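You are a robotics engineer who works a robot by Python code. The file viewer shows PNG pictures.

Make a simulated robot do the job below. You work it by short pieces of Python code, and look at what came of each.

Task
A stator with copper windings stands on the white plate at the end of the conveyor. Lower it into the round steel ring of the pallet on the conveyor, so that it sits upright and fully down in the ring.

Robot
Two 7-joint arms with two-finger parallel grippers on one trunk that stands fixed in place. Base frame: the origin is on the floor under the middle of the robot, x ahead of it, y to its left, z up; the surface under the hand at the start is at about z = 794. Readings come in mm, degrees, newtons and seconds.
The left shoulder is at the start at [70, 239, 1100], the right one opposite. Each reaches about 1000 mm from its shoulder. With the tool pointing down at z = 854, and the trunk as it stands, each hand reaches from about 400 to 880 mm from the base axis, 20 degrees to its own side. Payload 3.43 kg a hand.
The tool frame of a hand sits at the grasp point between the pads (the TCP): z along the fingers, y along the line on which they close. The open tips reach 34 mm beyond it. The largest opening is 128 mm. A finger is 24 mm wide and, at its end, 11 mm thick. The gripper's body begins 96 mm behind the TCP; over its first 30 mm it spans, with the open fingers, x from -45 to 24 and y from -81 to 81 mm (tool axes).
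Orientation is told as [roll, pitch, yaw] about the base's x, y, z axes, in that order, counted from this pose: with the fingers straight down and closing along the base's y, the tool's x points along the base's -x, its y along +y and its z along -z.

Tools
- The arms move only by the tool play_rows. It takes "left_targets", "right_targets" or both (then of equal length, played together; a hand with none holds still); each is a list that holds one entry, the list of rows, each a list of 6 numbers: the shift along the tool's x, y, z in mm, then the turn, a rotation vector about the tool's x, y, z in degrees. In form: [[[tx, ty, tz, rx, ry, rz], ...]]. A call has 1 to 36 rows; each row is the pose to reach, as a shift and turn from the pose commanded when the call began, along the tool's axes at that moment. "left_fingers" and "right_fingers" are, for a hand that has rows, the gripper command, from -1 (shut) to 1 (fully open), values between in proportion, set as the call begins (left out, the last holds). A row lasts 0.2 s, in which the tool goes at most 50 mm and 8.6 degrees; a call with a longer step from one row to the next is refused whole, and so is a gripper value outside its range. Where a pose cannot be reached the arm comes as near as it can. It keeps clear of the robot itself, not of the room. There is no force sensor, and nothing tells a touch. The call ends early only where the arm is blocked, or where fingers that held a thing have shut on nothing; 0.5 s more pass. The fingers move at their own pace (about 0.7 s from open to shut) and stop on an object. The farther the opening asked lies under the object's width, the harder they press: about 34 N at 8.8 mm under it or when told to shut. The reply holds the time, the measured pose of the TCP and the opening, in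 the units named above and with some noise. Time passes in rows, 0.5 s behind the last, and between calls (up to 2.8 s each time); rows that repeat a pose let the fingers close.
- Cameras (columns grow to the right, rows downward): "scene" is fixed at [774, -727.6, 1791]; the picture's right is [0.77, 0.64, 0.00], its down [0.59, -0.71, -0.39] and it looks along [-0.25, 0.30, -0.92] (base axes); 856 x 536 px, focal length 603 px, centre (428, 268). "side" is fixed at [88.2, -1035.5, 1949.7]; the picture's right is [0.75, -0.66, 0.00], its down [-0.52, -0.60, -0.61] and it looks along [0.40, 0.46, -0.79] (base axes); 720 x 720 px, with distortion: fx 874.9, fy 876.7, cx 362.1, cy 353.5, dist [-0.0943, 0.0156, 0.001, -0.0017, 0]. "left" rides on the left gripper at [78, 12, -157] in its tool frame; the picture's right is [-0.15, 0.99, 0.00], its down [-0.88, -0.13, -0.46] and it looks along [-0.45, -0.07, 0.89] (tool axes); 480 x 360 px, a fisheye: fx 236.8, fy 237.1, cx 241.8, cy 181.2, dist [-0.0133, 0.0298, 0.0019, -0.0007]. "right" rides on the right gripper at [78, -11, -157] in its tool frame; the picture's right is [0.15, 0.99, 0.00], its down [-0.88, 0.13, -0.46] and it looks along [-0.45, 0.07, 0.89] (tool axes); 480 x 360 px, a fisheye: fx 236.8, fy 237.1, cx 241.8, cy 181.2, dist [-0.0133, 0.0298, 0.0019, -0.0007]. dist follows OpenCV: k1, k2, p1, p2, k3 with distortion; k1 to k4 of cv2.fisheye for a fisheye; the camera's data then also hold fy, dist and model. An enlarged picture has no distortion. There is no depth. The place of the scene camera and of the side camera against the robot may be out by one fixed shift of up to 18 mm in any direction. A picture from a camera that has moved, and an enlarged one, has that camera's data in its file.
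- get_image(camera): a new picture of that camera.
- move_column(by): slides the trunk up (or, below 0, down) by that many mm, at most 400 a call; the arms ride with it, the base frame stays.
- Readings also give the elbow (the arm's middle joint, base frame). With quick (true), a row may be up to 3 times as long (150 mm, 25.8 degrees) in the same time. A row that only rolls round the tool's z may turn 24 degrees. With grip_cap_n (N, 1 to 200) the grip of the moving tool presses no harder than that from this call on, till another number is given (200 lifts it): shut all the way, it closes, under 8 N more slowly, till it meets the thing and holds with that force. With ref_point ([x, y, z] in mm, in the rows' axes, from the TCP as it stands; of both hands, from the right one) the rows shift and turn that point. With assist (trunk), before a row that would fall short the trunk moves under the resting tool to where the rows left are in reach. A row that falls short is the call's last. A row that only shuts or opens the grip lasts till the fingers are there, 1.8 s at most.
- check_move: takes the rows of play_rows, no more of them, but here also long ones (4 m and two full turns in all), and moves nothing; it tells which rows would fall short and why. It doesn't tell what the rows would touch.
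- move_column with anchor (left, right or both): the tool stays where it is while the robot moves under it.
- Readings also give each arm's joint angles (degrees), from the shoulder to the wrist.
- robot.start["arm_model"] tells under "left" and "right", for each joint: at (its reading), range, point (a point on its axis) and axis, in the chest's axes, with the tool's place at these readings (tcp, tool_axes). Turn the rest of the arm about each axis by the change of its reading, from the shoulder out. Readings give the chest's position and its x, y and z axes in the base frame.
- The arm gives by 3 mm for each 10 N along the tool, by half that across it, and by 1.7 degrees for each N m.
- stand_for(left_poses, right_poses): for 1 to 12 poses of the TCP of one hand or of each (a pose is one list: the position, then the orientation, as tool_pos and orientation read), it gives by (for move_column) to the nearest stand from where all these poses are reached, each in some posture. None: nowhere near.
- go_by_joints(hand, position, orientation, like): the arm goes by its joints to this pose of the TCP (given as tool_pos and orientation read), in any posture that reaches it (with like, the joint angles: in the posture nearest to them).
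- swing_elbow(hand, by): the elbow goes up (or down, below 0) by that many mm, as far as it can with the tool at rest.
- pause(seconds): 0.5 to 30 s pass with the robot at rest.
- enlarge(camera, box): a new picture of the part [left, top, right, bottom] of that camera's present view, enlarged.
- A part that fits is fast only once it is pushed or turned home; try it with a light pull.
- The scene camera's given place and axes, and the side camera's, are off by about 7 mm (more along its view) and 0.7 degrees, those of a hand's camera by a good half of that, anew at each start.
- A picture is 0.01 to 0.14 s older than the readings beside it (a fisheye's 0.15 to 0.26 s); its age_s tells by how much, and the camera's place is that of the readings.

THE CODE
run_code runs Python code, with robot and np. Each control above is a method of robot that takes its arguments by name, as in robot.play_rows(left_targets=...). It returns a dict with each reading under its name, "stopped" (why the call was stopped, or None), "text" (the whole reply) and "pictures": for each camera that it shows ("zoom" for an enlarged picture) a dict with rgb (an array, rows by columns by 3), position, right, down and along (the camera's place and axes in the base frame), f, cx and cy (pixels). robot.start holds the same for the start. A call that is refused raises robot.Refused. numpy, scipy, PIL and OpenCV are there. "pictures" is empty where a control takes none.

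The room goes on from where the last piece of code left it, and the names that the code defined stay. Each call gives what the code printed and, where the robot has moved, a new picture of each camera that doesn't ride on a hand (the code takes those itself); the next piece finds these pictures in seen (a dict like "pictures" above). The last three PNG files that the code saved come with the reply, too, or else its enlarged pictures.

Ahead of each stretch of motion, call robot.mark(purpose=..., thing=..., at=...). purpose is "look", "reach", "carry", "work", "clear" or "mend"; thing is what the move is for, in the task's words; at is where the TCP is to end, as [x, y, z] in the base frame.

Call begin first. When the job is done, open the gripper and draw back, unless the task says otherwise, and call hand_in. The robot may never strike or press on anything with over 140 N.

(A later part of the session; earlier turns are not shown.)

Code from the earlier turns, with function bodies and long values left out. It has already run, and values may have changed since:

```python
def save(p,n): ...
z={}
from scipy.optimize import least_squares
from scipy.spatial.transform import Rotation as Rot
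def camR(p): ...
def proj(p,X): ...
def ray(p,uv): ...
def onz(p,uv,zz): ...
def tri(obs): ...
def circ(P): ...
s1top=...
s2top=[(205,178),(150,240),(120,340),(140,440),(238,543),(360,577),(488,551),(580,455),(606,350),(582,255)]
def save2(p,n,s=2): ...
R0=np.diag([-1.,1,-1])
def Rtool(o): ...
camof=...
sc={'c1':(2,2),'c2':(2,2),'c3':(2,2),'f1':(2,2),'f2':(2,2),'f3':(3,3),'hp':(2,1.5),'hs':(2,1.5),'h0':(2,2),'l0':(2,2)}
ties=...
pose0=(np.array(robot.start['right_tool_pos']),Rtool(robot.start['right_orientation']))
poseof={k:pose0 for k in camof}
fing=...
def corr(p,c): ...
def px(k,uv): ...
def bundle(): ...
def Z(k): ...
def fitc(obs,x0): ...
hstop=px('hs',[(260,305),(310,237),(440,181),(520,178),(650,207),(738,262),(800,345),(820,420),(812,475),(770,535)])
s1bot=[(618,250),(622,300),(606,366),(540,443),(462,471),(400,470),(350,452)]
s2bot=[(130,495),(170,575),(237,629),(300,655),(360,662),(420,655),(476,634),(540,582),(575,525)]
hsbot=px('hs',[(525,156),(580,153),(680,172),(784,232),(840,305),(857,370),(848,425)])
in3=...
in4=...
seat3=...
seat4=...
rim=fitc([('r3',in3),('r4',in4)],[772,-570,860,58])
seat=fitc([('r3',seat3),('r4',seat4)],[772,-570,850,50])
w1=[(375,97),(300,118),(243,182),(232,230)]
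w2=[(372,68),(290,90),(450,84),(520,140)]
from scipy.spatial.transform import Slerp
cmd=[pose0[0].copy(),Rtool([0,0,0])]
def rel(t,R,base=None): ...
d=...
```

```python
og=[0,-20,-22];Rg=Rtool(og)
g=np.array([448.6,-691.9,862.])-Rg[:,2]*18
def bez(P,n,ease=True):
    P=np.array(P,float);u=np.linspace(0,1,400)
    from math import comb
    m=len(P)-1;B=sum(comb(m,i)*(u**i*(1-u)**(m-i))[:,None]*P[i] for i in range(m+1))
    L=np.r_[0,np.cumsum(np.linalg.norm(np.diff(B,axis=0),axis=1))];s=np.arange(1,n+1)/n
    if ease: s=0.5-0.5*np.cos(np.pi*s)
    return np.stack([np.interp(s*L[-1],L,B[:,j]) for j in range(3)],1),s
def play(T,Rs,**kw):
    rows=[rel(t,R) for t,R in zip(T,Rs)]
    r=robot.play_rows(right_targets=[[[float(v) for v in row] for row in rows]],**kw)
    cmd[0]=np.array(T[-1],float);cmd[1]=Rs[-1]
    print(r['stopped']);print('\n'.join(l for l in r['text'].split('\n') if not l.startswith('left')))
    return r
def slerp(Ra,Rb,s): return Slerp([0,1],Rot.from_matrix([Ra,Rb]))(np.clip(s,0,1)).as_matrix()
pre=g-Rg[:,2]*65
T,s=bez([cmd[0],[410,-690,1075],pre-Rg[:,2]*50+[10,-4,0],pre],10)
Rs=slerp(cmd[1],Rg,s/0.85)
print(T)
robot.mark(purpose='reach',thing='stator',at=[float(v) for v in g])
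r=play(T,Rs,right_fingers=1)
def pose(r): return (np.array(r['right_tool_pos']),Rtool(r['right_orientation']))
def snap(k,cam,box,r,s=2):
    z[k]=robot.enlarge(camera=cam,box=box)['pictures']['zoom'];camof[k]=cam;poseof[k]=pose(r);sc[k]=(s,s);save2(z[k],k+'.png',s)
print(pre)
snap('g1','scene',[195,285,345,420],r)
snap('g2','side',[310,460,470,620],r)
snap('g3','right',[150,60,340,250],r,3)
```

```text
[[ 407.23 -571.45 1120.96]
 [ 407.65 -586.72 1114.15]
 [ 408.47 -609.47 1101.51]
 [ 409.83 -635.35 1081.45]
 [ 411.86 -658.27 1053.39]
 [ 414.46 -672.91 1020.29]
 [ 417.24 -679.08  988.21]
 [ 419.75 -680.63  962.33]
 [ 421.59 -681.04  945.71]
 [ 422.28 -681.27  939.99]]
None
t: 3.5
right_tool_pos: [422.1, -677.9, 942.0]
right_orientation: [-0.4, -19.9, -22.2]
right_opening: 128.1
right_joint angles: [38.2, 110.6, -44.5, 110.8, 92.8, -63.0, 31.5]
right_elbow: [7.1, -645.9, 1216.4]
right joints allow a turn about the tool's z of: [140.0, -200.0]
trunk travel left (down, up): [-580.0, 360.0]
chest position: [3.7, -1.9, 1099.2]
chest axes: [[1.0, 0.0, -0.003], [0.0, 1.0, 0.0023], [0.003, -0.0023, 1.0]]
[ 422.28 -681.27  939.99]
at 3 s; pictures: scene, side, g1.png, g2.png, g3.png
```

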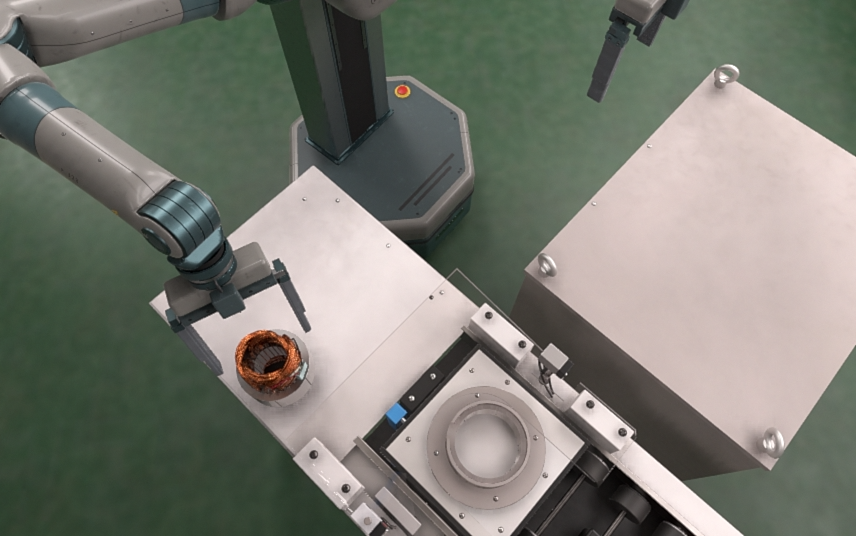

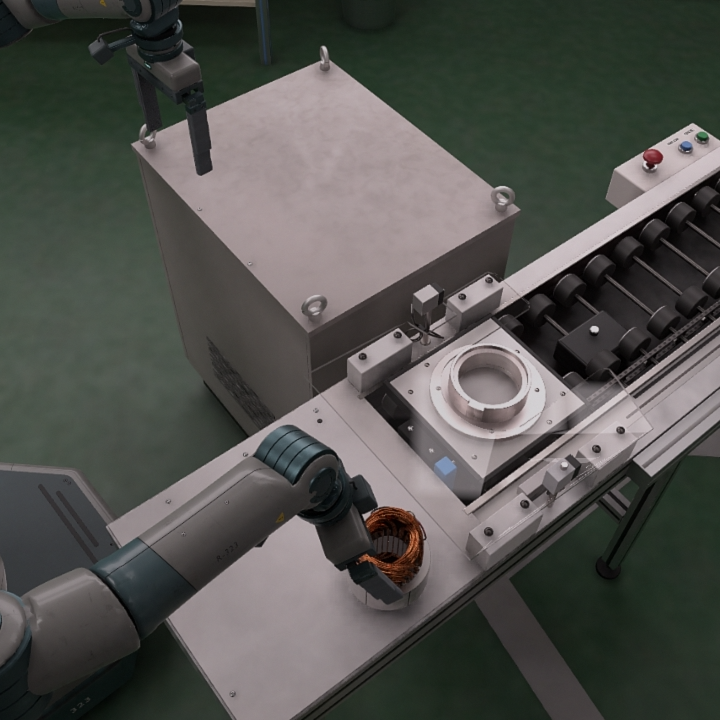

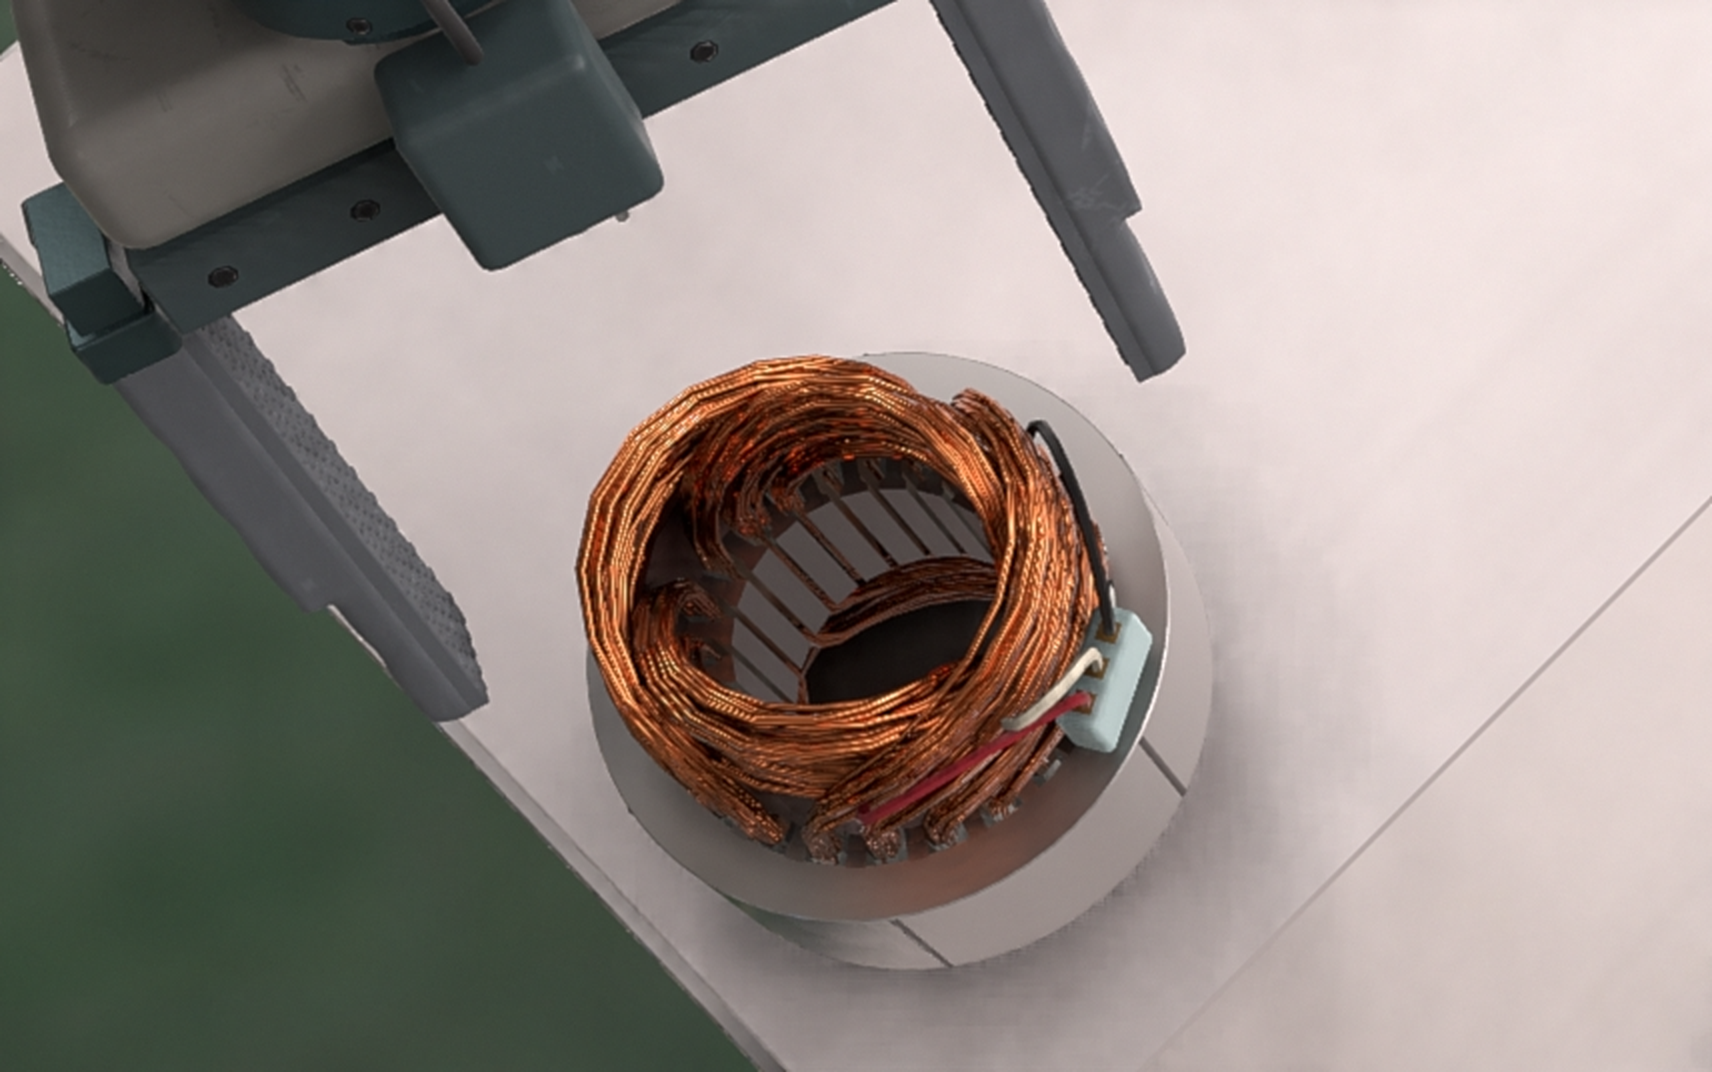

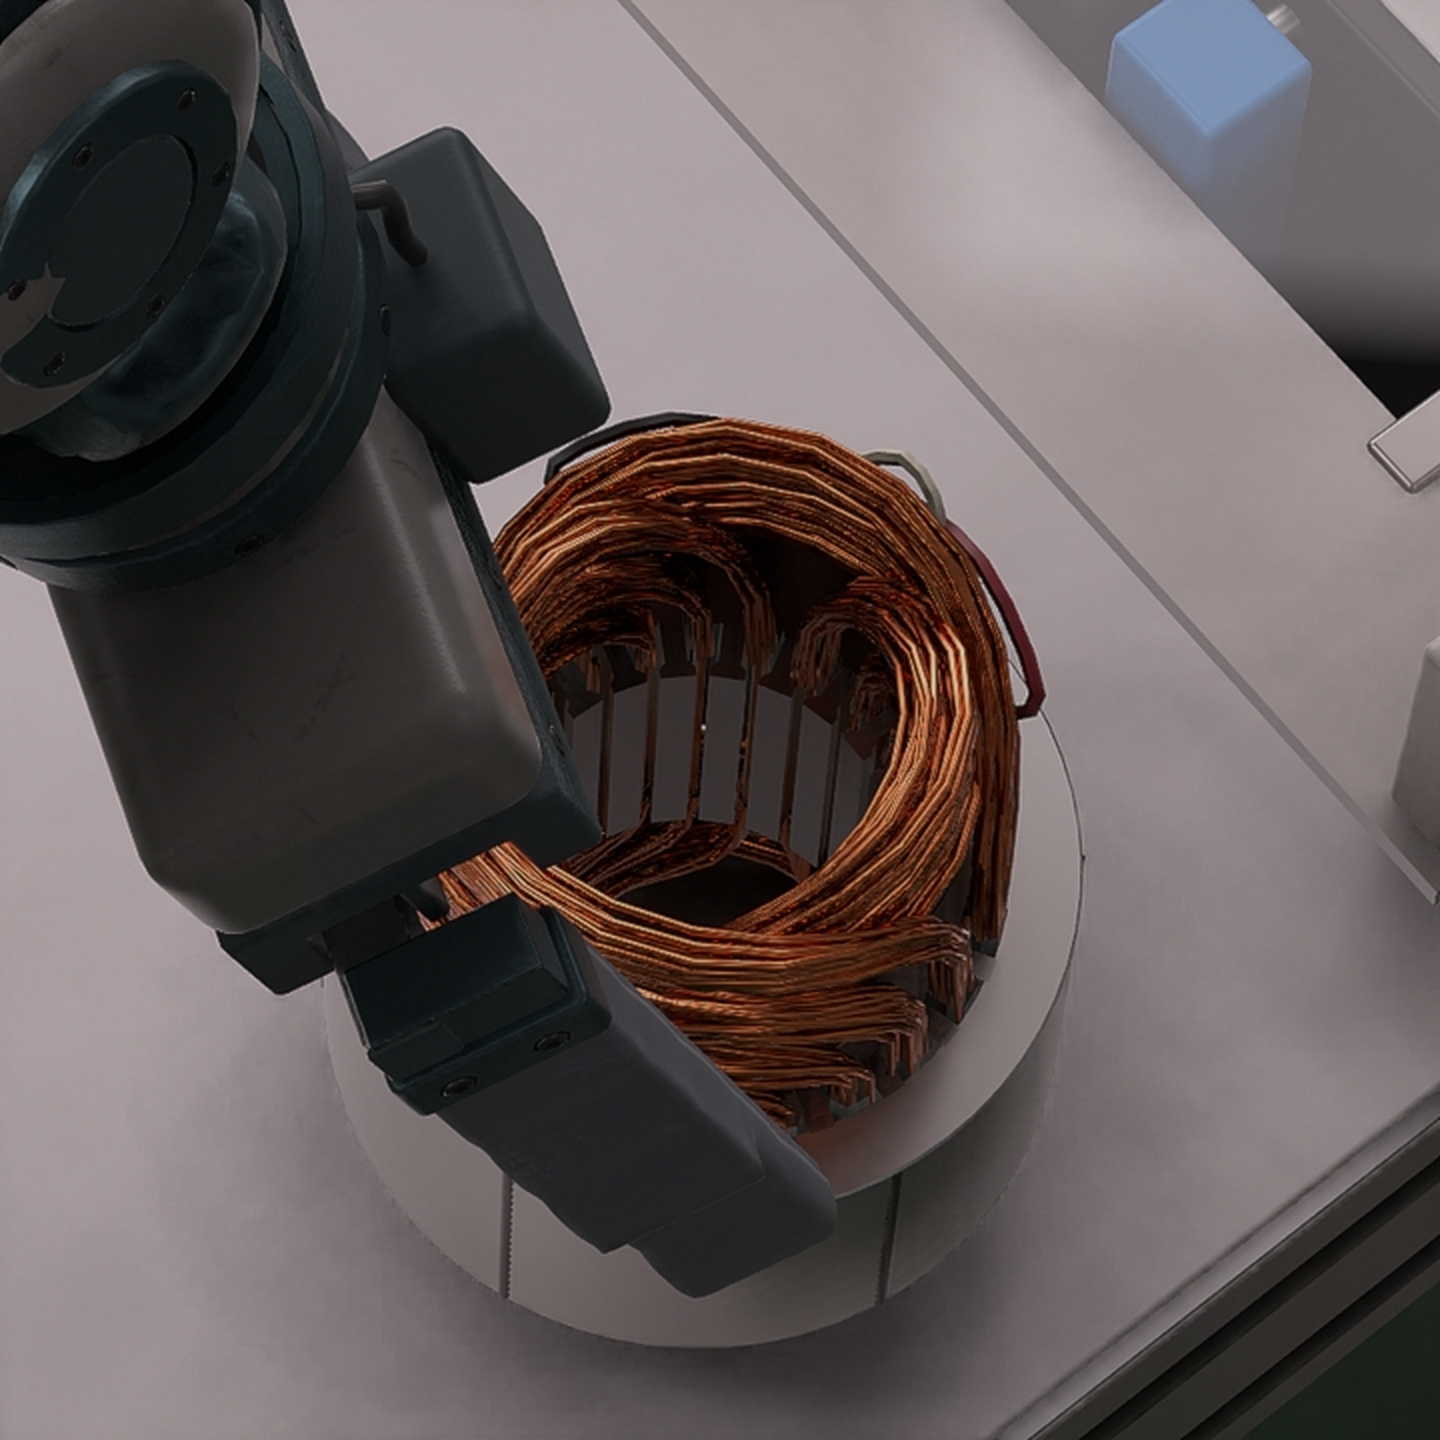

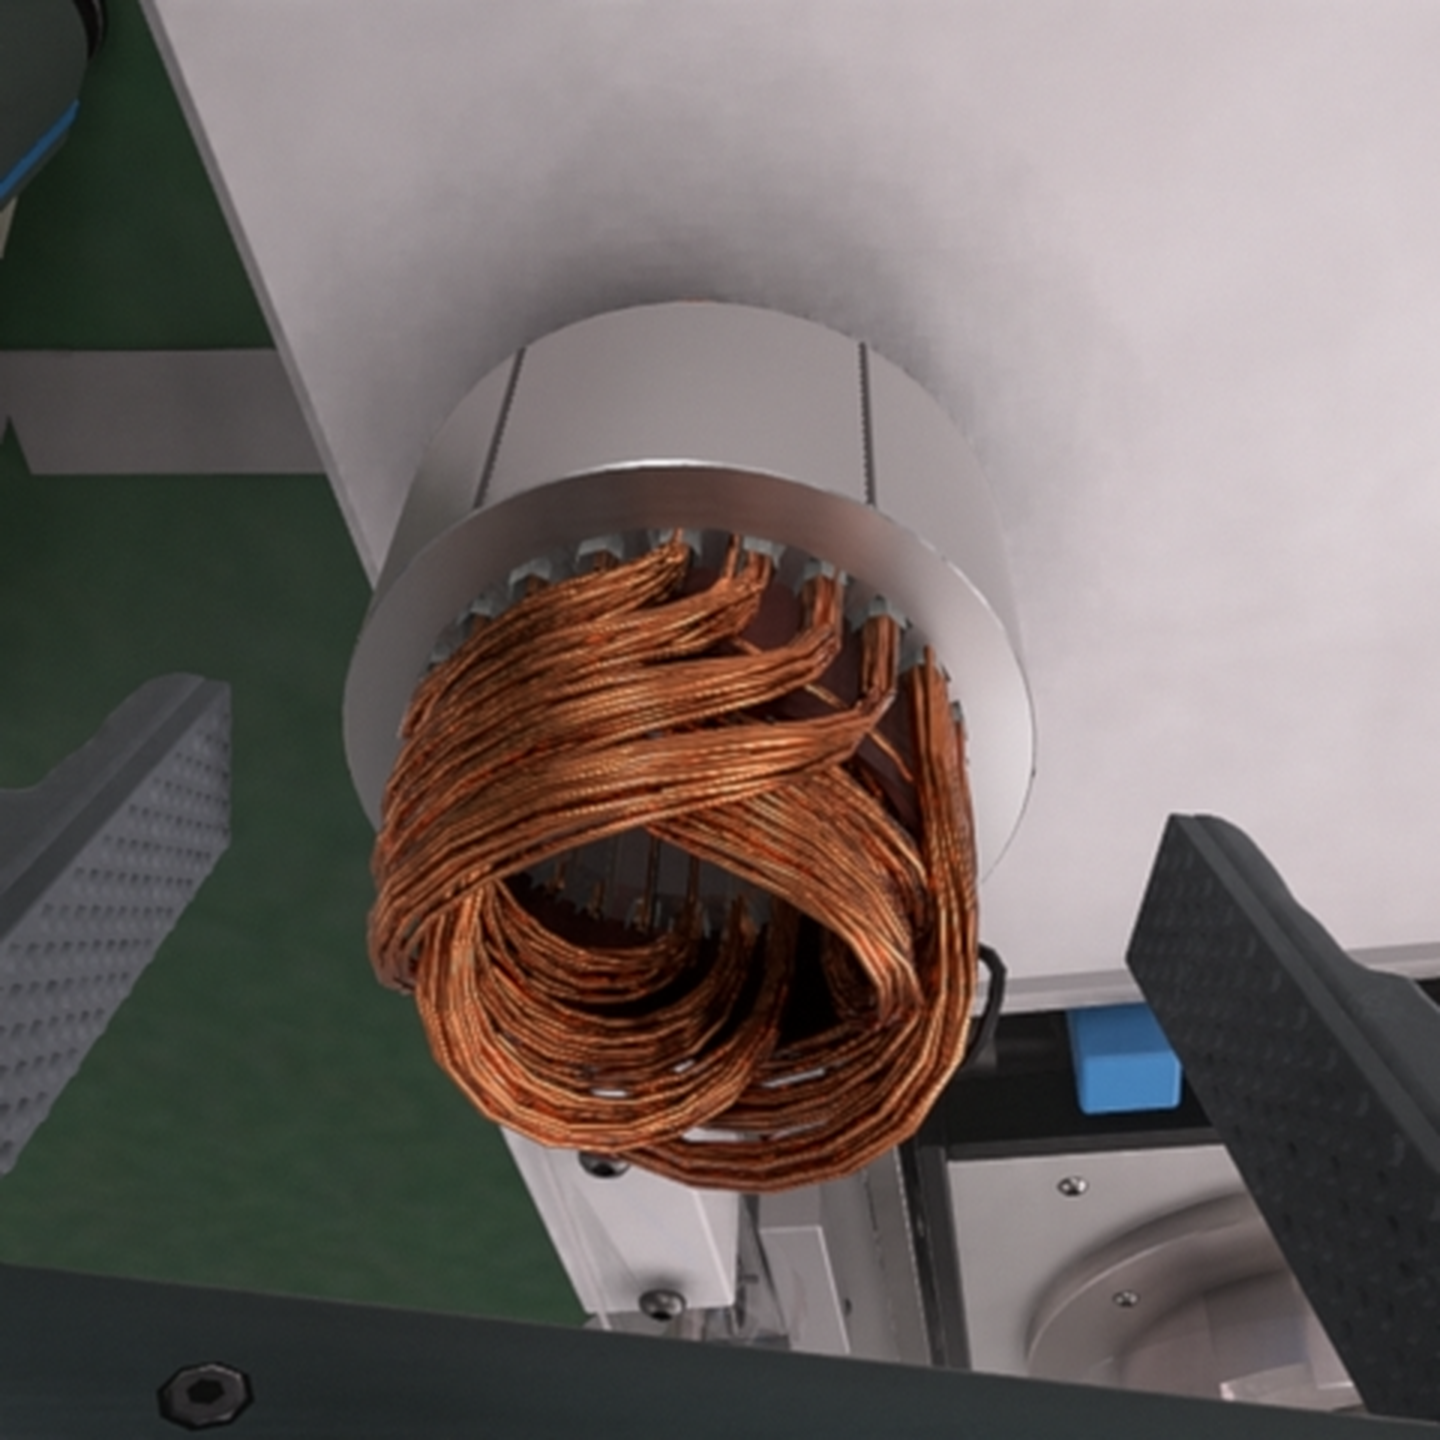

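```python
q=robot.get_image(camera='right');print(q['text']);print(q['pictures']['right']['position'],z['g3']['position'])
t,R=poseof['g3'];print(R.T@(z['g3']['position']-t), pose0[1].T@(z['f3']['position']-pose0[0]))
ties['g138t']=dict(g3=(871,505),s2=(119,341),hs=(738,262),s1=(410,95))
ties['g138b']=dict(g3=(863,343),hs=(784,232))
ties['g198t']=dict(g3=(478,508),s2=(238,543),hs=(440,181))
ties['g198b']=dict(g3=(521,348),s2=(237,629),hs=(525,156))
ties['g78t']=dict(g3=(1034,772),s1=(567,158),hs=(812,475))
ties['g258t']=dict(s2=(488,551),s1=(264,376))
ties['g318t']=dict(s2=(606,348),s1=(428,441))
ties['M']['g3']=(1072,1186);ties['P']['g3']=(1126,1299);ties['H']['g3']=(662,1304)
fing+=[('g1',(1141,381),-1,1),('g1',(489,700),-1,-1),('g3',(231,684),1,-1),('g3',(229,842),-1,-1),('g3',(1172,815),1,1),('g3',(1127,962),-1,1)]
C,XP=bundle()
for n in XP:
    if n[0] in 'gp': print(n,XP[n])
g3top=px('g3',[(375,828),(348,760),(344,700),(370,620),(420,550),(478,508),(570,473),(670,462),(780,473),(871,505),(950,565),(1010,650),(1036,750),(1020,825),(985,880)])
g3bot=px('g3',[(440,425),(480,378),(521,348),(600,313),(690,300),(780,310),(863,343),(930,395),(975,455)])
st=fitc([('s1',s1top),('s2',s2top),('hs',hstop),('g3',g3top)],[448,-691,877,56]);sb=fitc([('s1',s1bot),('s2',s2bot),('hs',hsbot),('g3',g3bot)],[448,-691,835,56]);print(st,sb)
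print(circ(onz(Z('g3'),g3top,st[0][2])))
rim=fitc([('r3',in3),('r4',in4)],[772,-570,860,58]);seat=fitc([('r3',seat3),('r4',seat4)],[772,-570,850,50])
print(rim,seat)
```

```text
taken
[ 300.4 -641.6 1062.4] [ 300.4 -641.6 1062.4]
[  77.87  -13.46 -156.14] [  78.09   -9.89 -155.38]
cab2 S1 [-0.85  4.32]
g198t hs [ 1.65 -0.17]
g198b hs [-1.66  0.35]
f f1 [-1.02  2.04]
f f1 [-1.15  0.95]
f f2 [-0.31  0.71]
f f2 [-0.64  0.4 ]
f f3 [-2.28 -1.13]
f f3 [-3.19 -3.57]
f f1 [ 0.46 -0.01]
f f2 [ 0.61 -1.27]
f hs [-2.94 -0.66]
f hs [-2.55  0.97]
f g1 [5.24 0.49]
f g1 [ 6.76 -0.71]
f g3 [6.18 0.64]
f g3 [5.87 0.45]
f g3 [2.83 0.65]
f g3 [2.58 0.15]
{'scene': array([ 7.65, -4.57,  7.12, -0.2 , -0.17, -0.04]), 'side': array([ 0.29, -4.3 ,  8.86, -0.14, -0.44,  0.25]), 'right': array([ -0.55,   0.04, -11.61,  -0.3 ,   0.19,  -0.01]), 'left': array([-1.98,  2.78, -0.96, -0.17, -0.15,  0.81])} [ 3.12  6.55 -2.45 11.67 64.84 33.3 ] 39.911490947702205
p1 [ 193.68 -677.86  794.57]
p2 [ 237.73 -428.48  794.51]
p3 [ 287.68 -391.    794.57]
p4 [ 422.59 -400.99  794.58]
g138t [ 406.64 -654.51  876.89]
g138b [ 407.31 -654.8   825.58]
g198t [ 394.84 -709.38  877.58]
g198b [ 394.75 -709.35  827.19]
g78t [ 460.3  -637.12  876.86]
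g258t [ 436.5  -747.28  876.16]
g318t [ 490.21 -729.21  876.32]
(array([ 448.42, -692.21,  877.32,   56.13]), np.float64(0.3165802746890425)) (array([ 448.26, -692.34,  827.67,   56.23]), np.float64(0.27119425705325445))
(array([ 448.63, -692.28]), np.float64(56.2702694550306), np.float64(0.2366112268884817))
(array([ 773.71, -570.28,  859.85,   58.02]), np.float64(0.346199607795591)) (array([ 773.79, -570.4 ,  851.76,   50.06]), np.float64(0.35474680090761984))
at 3 s; pictures: none, as the robot has not moved
```

```python
print(camR(z['f3'])@pose0[1]*100, camR(z['g3'])@poseof['g3'][1]*100,camR(z['g3'])@Rg*100,camR(z['f3'])@Rtool([0,0,0])*100,sep='\n')
Mc=Rot.from_matrix([camR(z['f3'])@pose0[1],camR(z['g3'])@poseof['g3'][1],camR(z['g3'])@Rg,camR(z['f3'])@Rtool([0,0,0])]).mean().as_matrix()
def toolfromcam(p):
    R=camR(p).T@Mc; return np.array(p['position'])-R@np.array([78,-11.4,-156.7]),R
def eul(R): return Rot.from_matrix(R@R0).as_euler('xyz',degrees=True)
pa=toolfromcam(z['f3']);pb=toolfromcam(z['g3']);print(pa[0],eul(pa[1]),pb[0],eul(pb[1]))
for k in poseof: poseof[k]=pb if k[0]=='g' else pa
C,XP=bundle()
st=fitc([('s1',s1top),('s2',s2top),('hs',hstop),('g3',g3top)],[448,-691,877,56]);sb=fitc([('s1',s1bot),('s2',s2bot),('hs',hsbot),('g3',g3bot)],[448,-691,835,56]);print(st,sb)
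rim=fitc([('r3',in3),('r4',in4)],[772,-570,860,58]);seat=fitc([('r3',seat3),('r4',seat4)],[772,-570,850,50])
print(rim,seat)
```

```text
[[ 14.36  98.96  -0.03]
 [-87.99  12.75 -45.76]
 [-45.29   6.6   88.91]]
[[ 14.82  98.9   -0.17]
 [-88.05  13.12 -45.56]
 [-45.03   6.91  89.02]]
[[ 14.5   98.94   0.61]
 [-88.17  13.2  -45.3 ]
 [-44.9    6.03  89.15]]
[[ 14.53  98.94  -0.23]
 [-88.05  12.83 -45.63]
 [-45.12   6.83  88.98]]
[ 407.36 -564.58 1121.96] [ 0.16 -0.02 -0.01] [ 421.74 -679.39  941.5 ] [ -0.33 -19.88 -22.03]
cab2 S1 [-0.74  4.12]
g198t hs [ 1.73 -0.18]
g198b hs [-1.67  0.35]
f f1 [0.47 1.32]
f f1 [0.05 0.07]
f f2 [-1.02 -0.6 ]
f f2 [-1.71 -0.64]
f f3 [-0.45 -0.38]
f f3 [-1.44 -3.01]
f f1 [ 0.82 -0.04]
f f2 [ 0.49 -0.24]
f hs [ 0.33 -0.1 ]
f hs [0.36 0.99]
f g1 [-0.13  1.14]
f g1 [0.64 2.01]
f g3 [-0.2   0.26]
f g3 [-0.01 -0.02]
f g3 [-0.86 -0.01]
f g3 [-0.81 -0.49]
{'scene': array([ 9.52, -6.53,  6.09, -0.09, -0.12, -0.08]), 'side': array([-2.14, -6.85,  7.72, -0.07, -0.55,  0.28]), 'right': array([  0.27,   0.12, -11.67,  -0.25,   0.24,  -0.02]), 'left': array([-0.79,  3.21, -1.08, -0.15, -0.13,  0.82])} [ 3.04  9.02 -1.05 11.63 65.16 32.16] 32.17777936663454
(array([ 448.81, -691.66,  877.52,   56.18]), np.float64(0.31559783039975364)) (array([ 448.7 , -691.85,  827.81,   56.28]), np.float64(0.2780178288694268))
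(array([ 774.64, -569.81,  860.09,   58.08]), np.float64(0.3511318774377817)) (array([ 774.71, -569.94,  851.97,   50.12]), np.float64(0.3608987362321201))
at 3 s; pictures: none, as the robot has not moved
```

```python
off=pb[0]-cmd[0]
g=np.array([448.75,-691.75,862.])-Rg[:,2]*16
gc=g-off;print(g,gc)
robot.mark(purpose='reach',thing='stator',at=[float(v) for v in g])
T,s=bez([cmd[0],gc],6)
r=play(T,[Rg]*6)
p=robot.get_image(camera='right')['pictures']['right'];pc=toolfromcam(p);print(pc[0],eul(pc[1]))
if r['stopped'] is None and np.linalg.norm(pc[0]-g)<3.5:
    r=play([gc],[Rg],right_fingers=-1)
snap('k1','scene',[205,295,355,430],r)
snap('k2','side',[310,470,470,630],r)
snap('k3','right',[140,70,350,280],r,3)
pc=toolfromcam(z['k3']);print(pc[0],eul(pc[1]))
```

```text
[ 443.68 -689.7   877.04] [ 444.22 -691.57  875.53]
None
t: 5.0
right_tool_pos: [442.4, -690.0, 876.9]
right_orientation: [-0.3, -19.8, -22.2]
right_opening: 128.1
right_joint angles: [35.2, 105.0, -48.1, 107.4, 87.1, -58.0, 32.9]
right_elbow: [36.3, -658.6, 1187.5]
right joints allow a turn about the tool's z of: [140.0, -200.0]
trunk travel left (down, up): [-580.0, 360.0]
chest position: [4.0, -2.1, 1099.2]
chest axes: [[1.0, 0.0, -0.0033], [0.0, 1.0, 0.0025], [0.0033, -0.0025, 1.0]]
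[ 444.29 -689.12  877.37] [ -0.21 -19.72 -21.97]
None
t: 5.9
right_tool_pos: [442.6, -689.6, 876.9]
right_orientation: [-0.2, -19.7, -22.2]
right_opening: 112.5
right_joint angles: [35.2, 105.1, -48.2, 107.3, 87.3, -57.8, 32.7]
right_elbow: [36.1, -658.5, 1182.9]
right joints allow a turn about the tool's z of: [140.0, -200.0]
trunk travel left (down, up): [-580.0, 360.0]
chest position: [4.1, -1.8, 1099.1]
chest axes: [[1.0, 0.0001, -0.0034], [-0.0001, 1.0, 0.0022], [0.0034, -0.0022, 1.0]]
[ 444.47 -688.69  877.52] [  0.01 -19.81 -22.  ]
at 6 s; pictures: scene, side, k1.png, k2.png, k3.png
```

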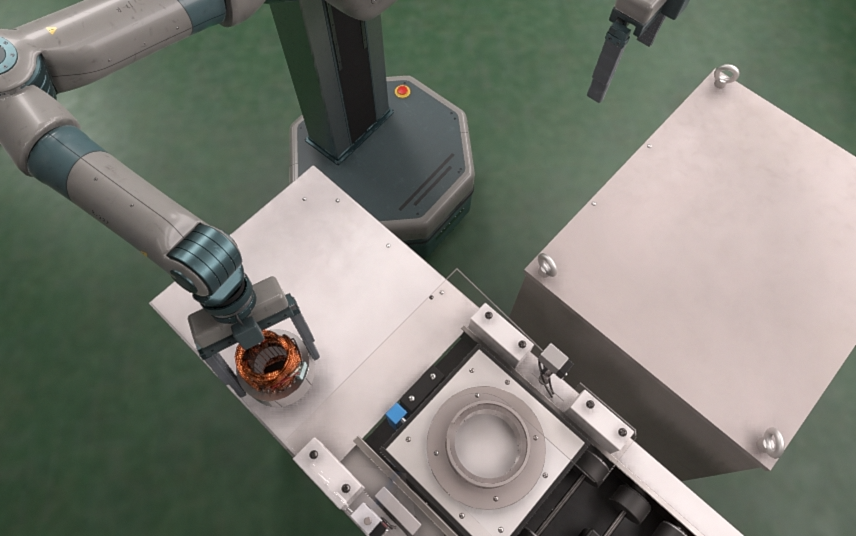

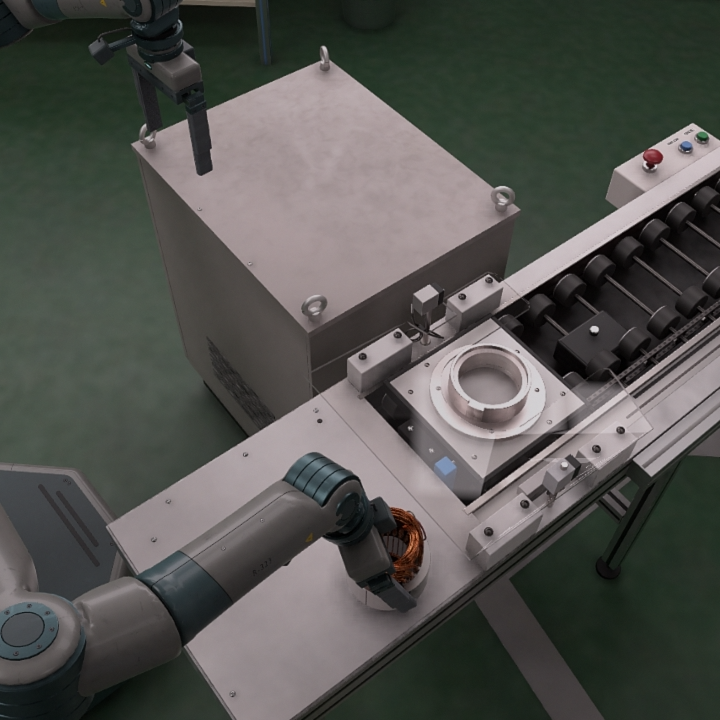

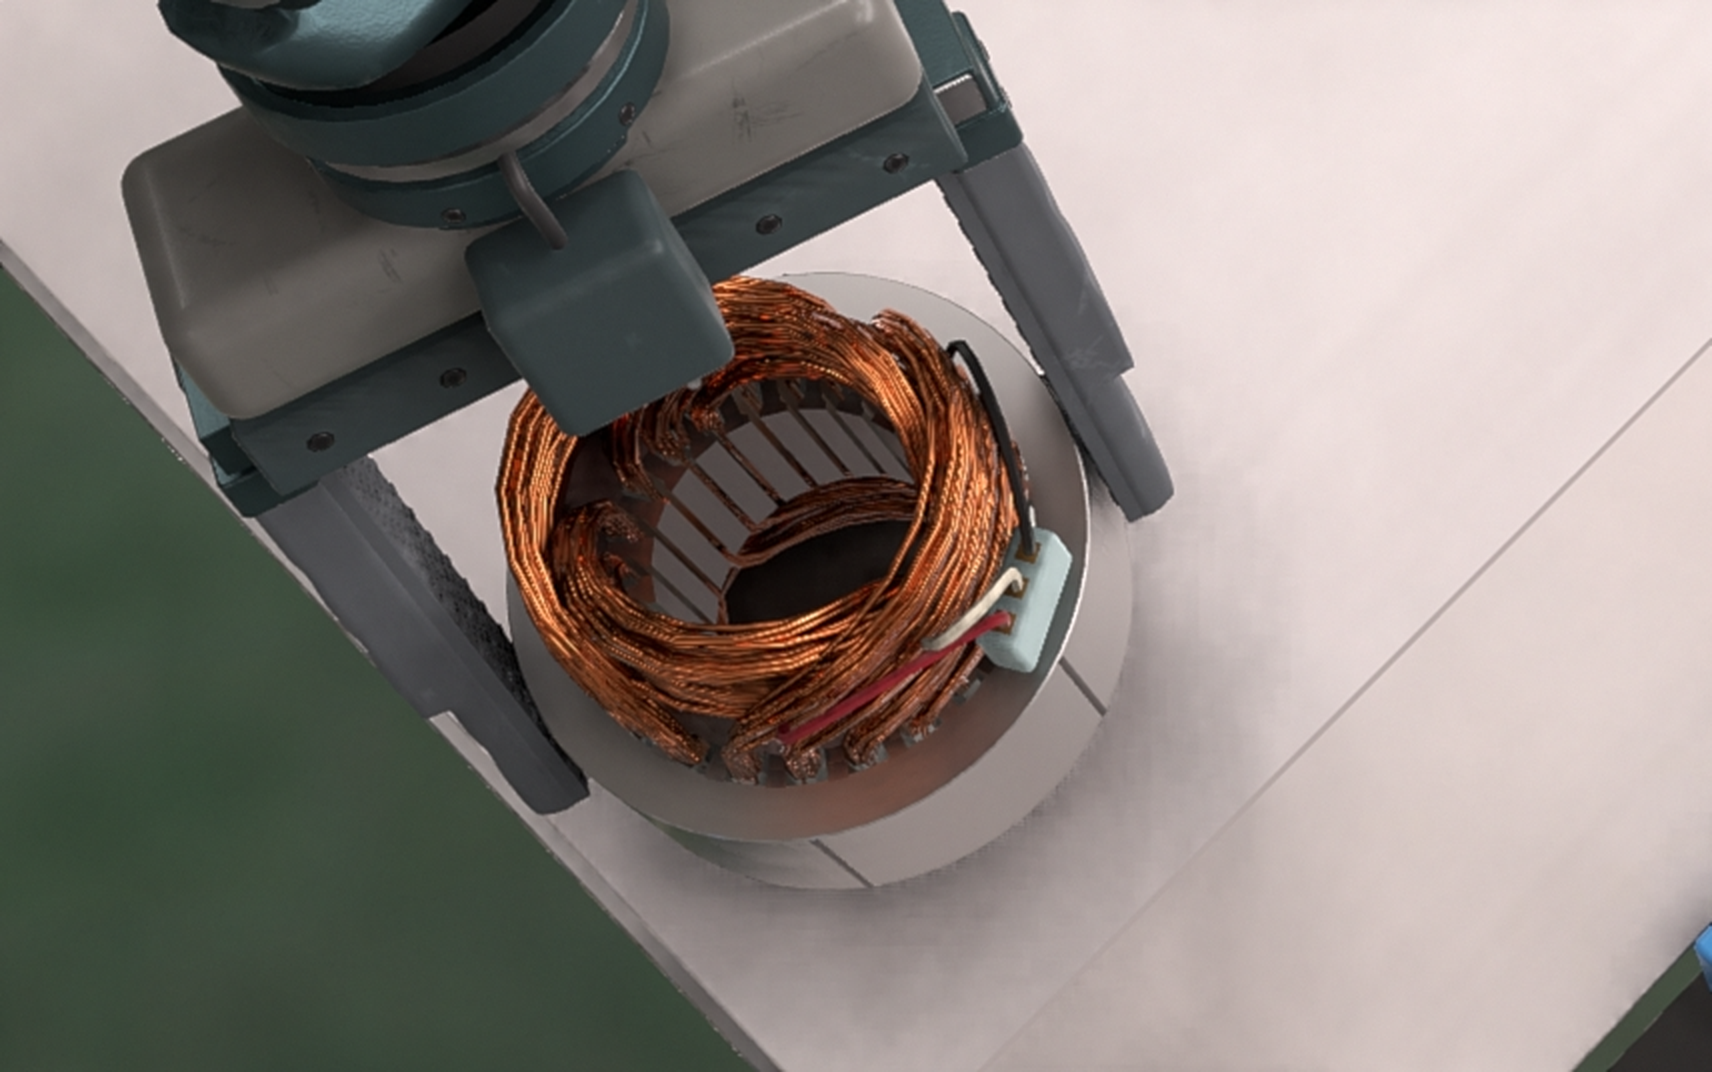

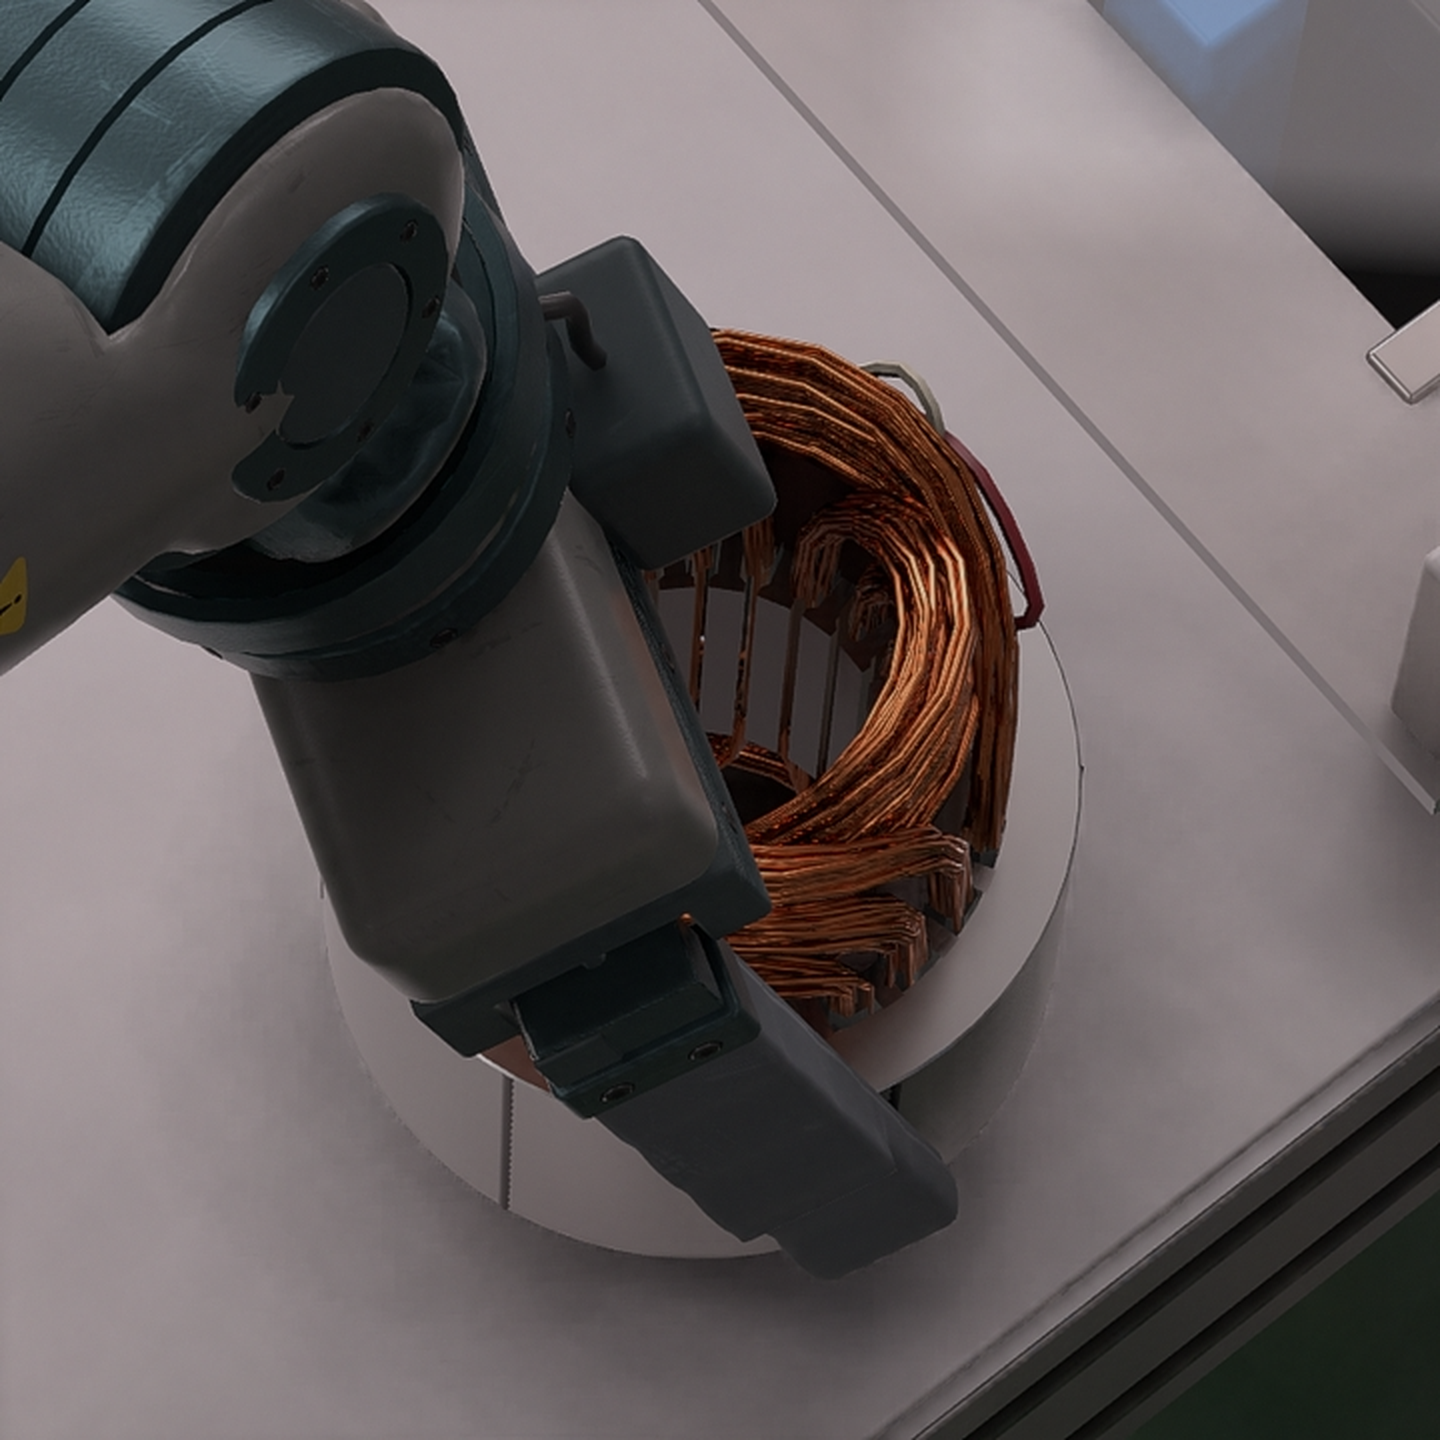

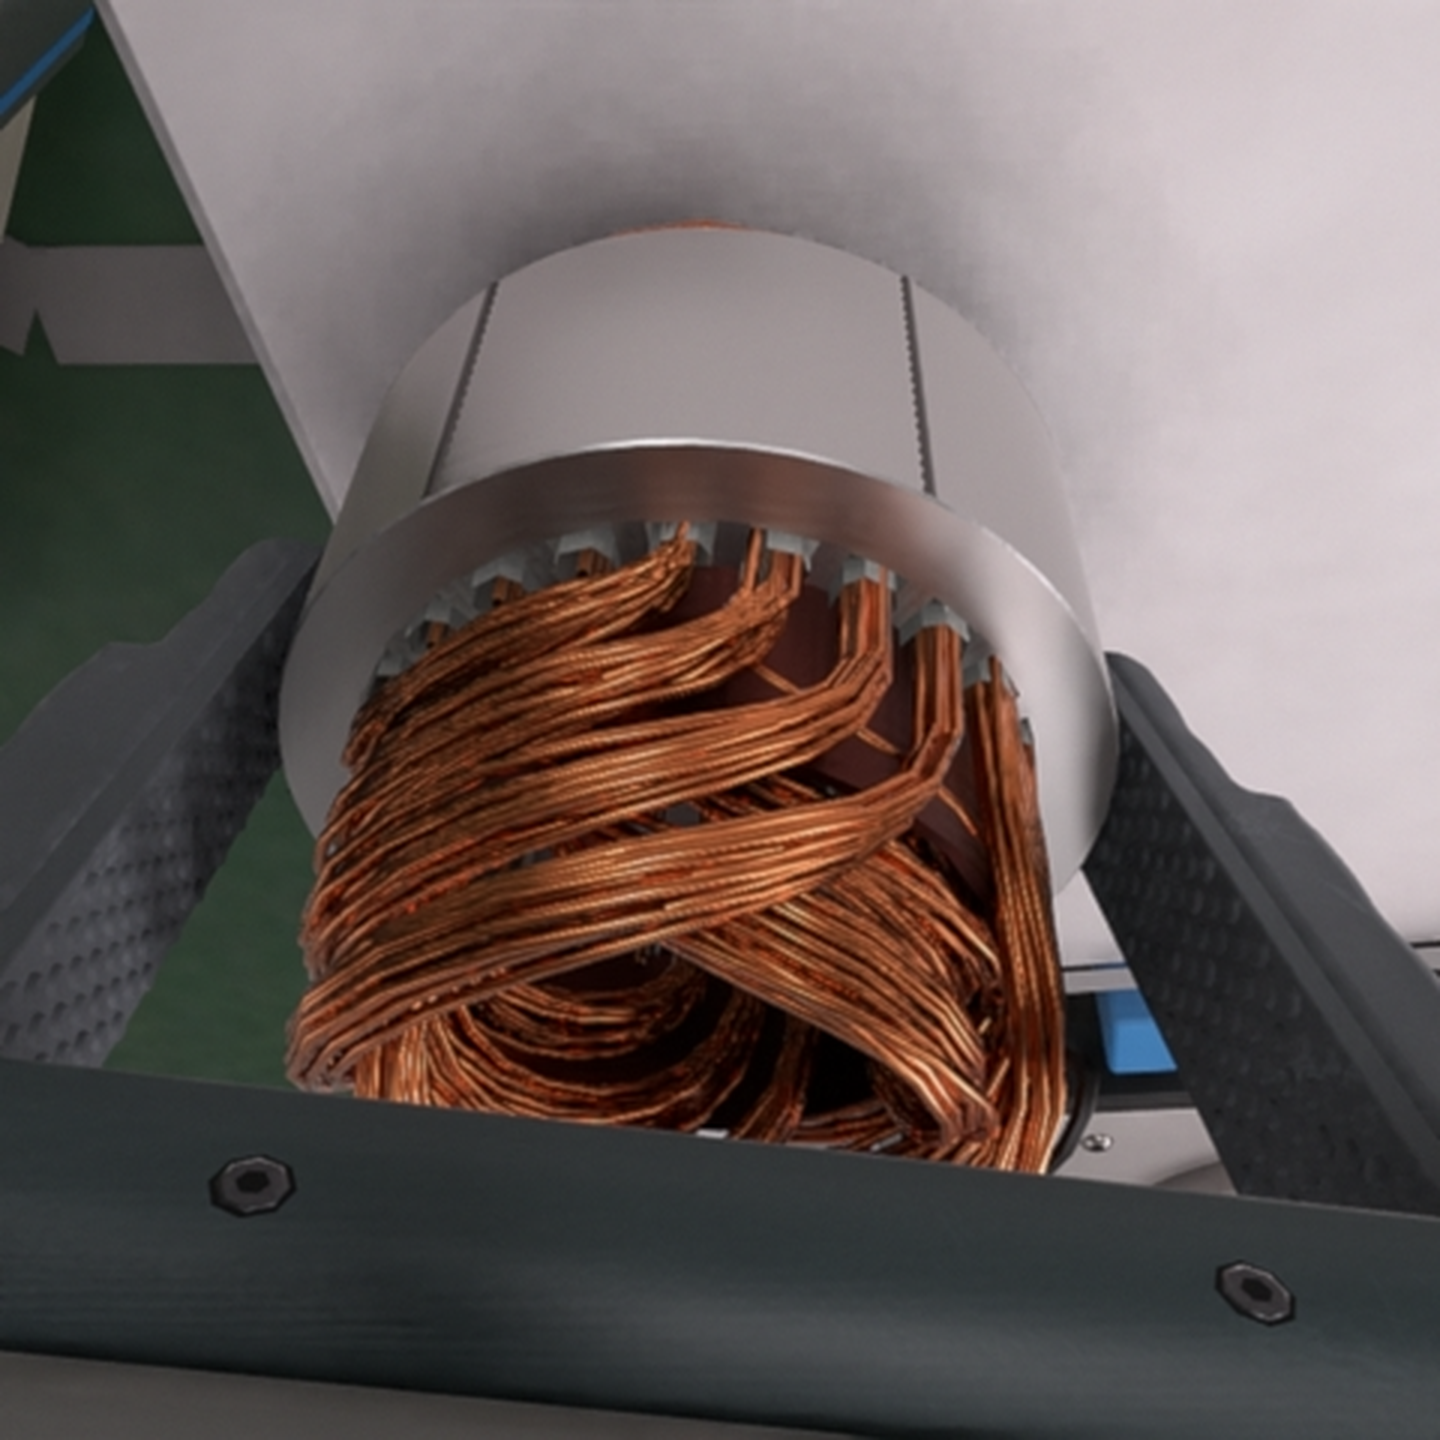

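```python
ringc=np.array([774.7,-569.9,852.0])
dlt=ringc-np.array([448.7,-691.8,827.8])
robot.mark(purpose='carry',thing='stator',at=[float(v) for v in g+dlt])
T,s=bez([cmd[0],cmd[0]+[0,0,50],cmd[0]+[6,3,85]],7)
r=play(T,[Rg]*7)
snap('m1','scene',[190,295,350,440],r)
snap('m2','side',[310,440,470,600],r)
snap('m3','right',[140,70,350,280],r,3)
pc=toolfromcam(z['m3']);print(cmd[0],pc[0],eul(pc[1]))
```

```text
None
t: 8.6
right_tool_pos: [448.9, -686.9, 962.6]
right_orientation: [0.1, -20.0, -22.1]
right_opening: 112.5
right_joint angles: [37.0, 106.2, -36.7, 106.3, 92.5, -70.0, 30.4]
right_elbow: [33.5, -653.4, 1194.0]
right joints allow a turn about the tool's z of: [140.0, -200.0]
trunk travel left (down, up): [-580.0, 360.0]
chest position: [4.6, -5.8, 1100.5]
chest axes: [[1.0, 0.0, -0.0047], [0.0, 1.0, 0.0051], [0.0047, -0.0051, 1.0]]
[ 450.22 -688.57  960.53] [ 450.65 -686.4   962.39] [  0.05 -20.03 -22.12]
at 9 s; pictures: scene, side, m1.png, m2.png, m3.png
```

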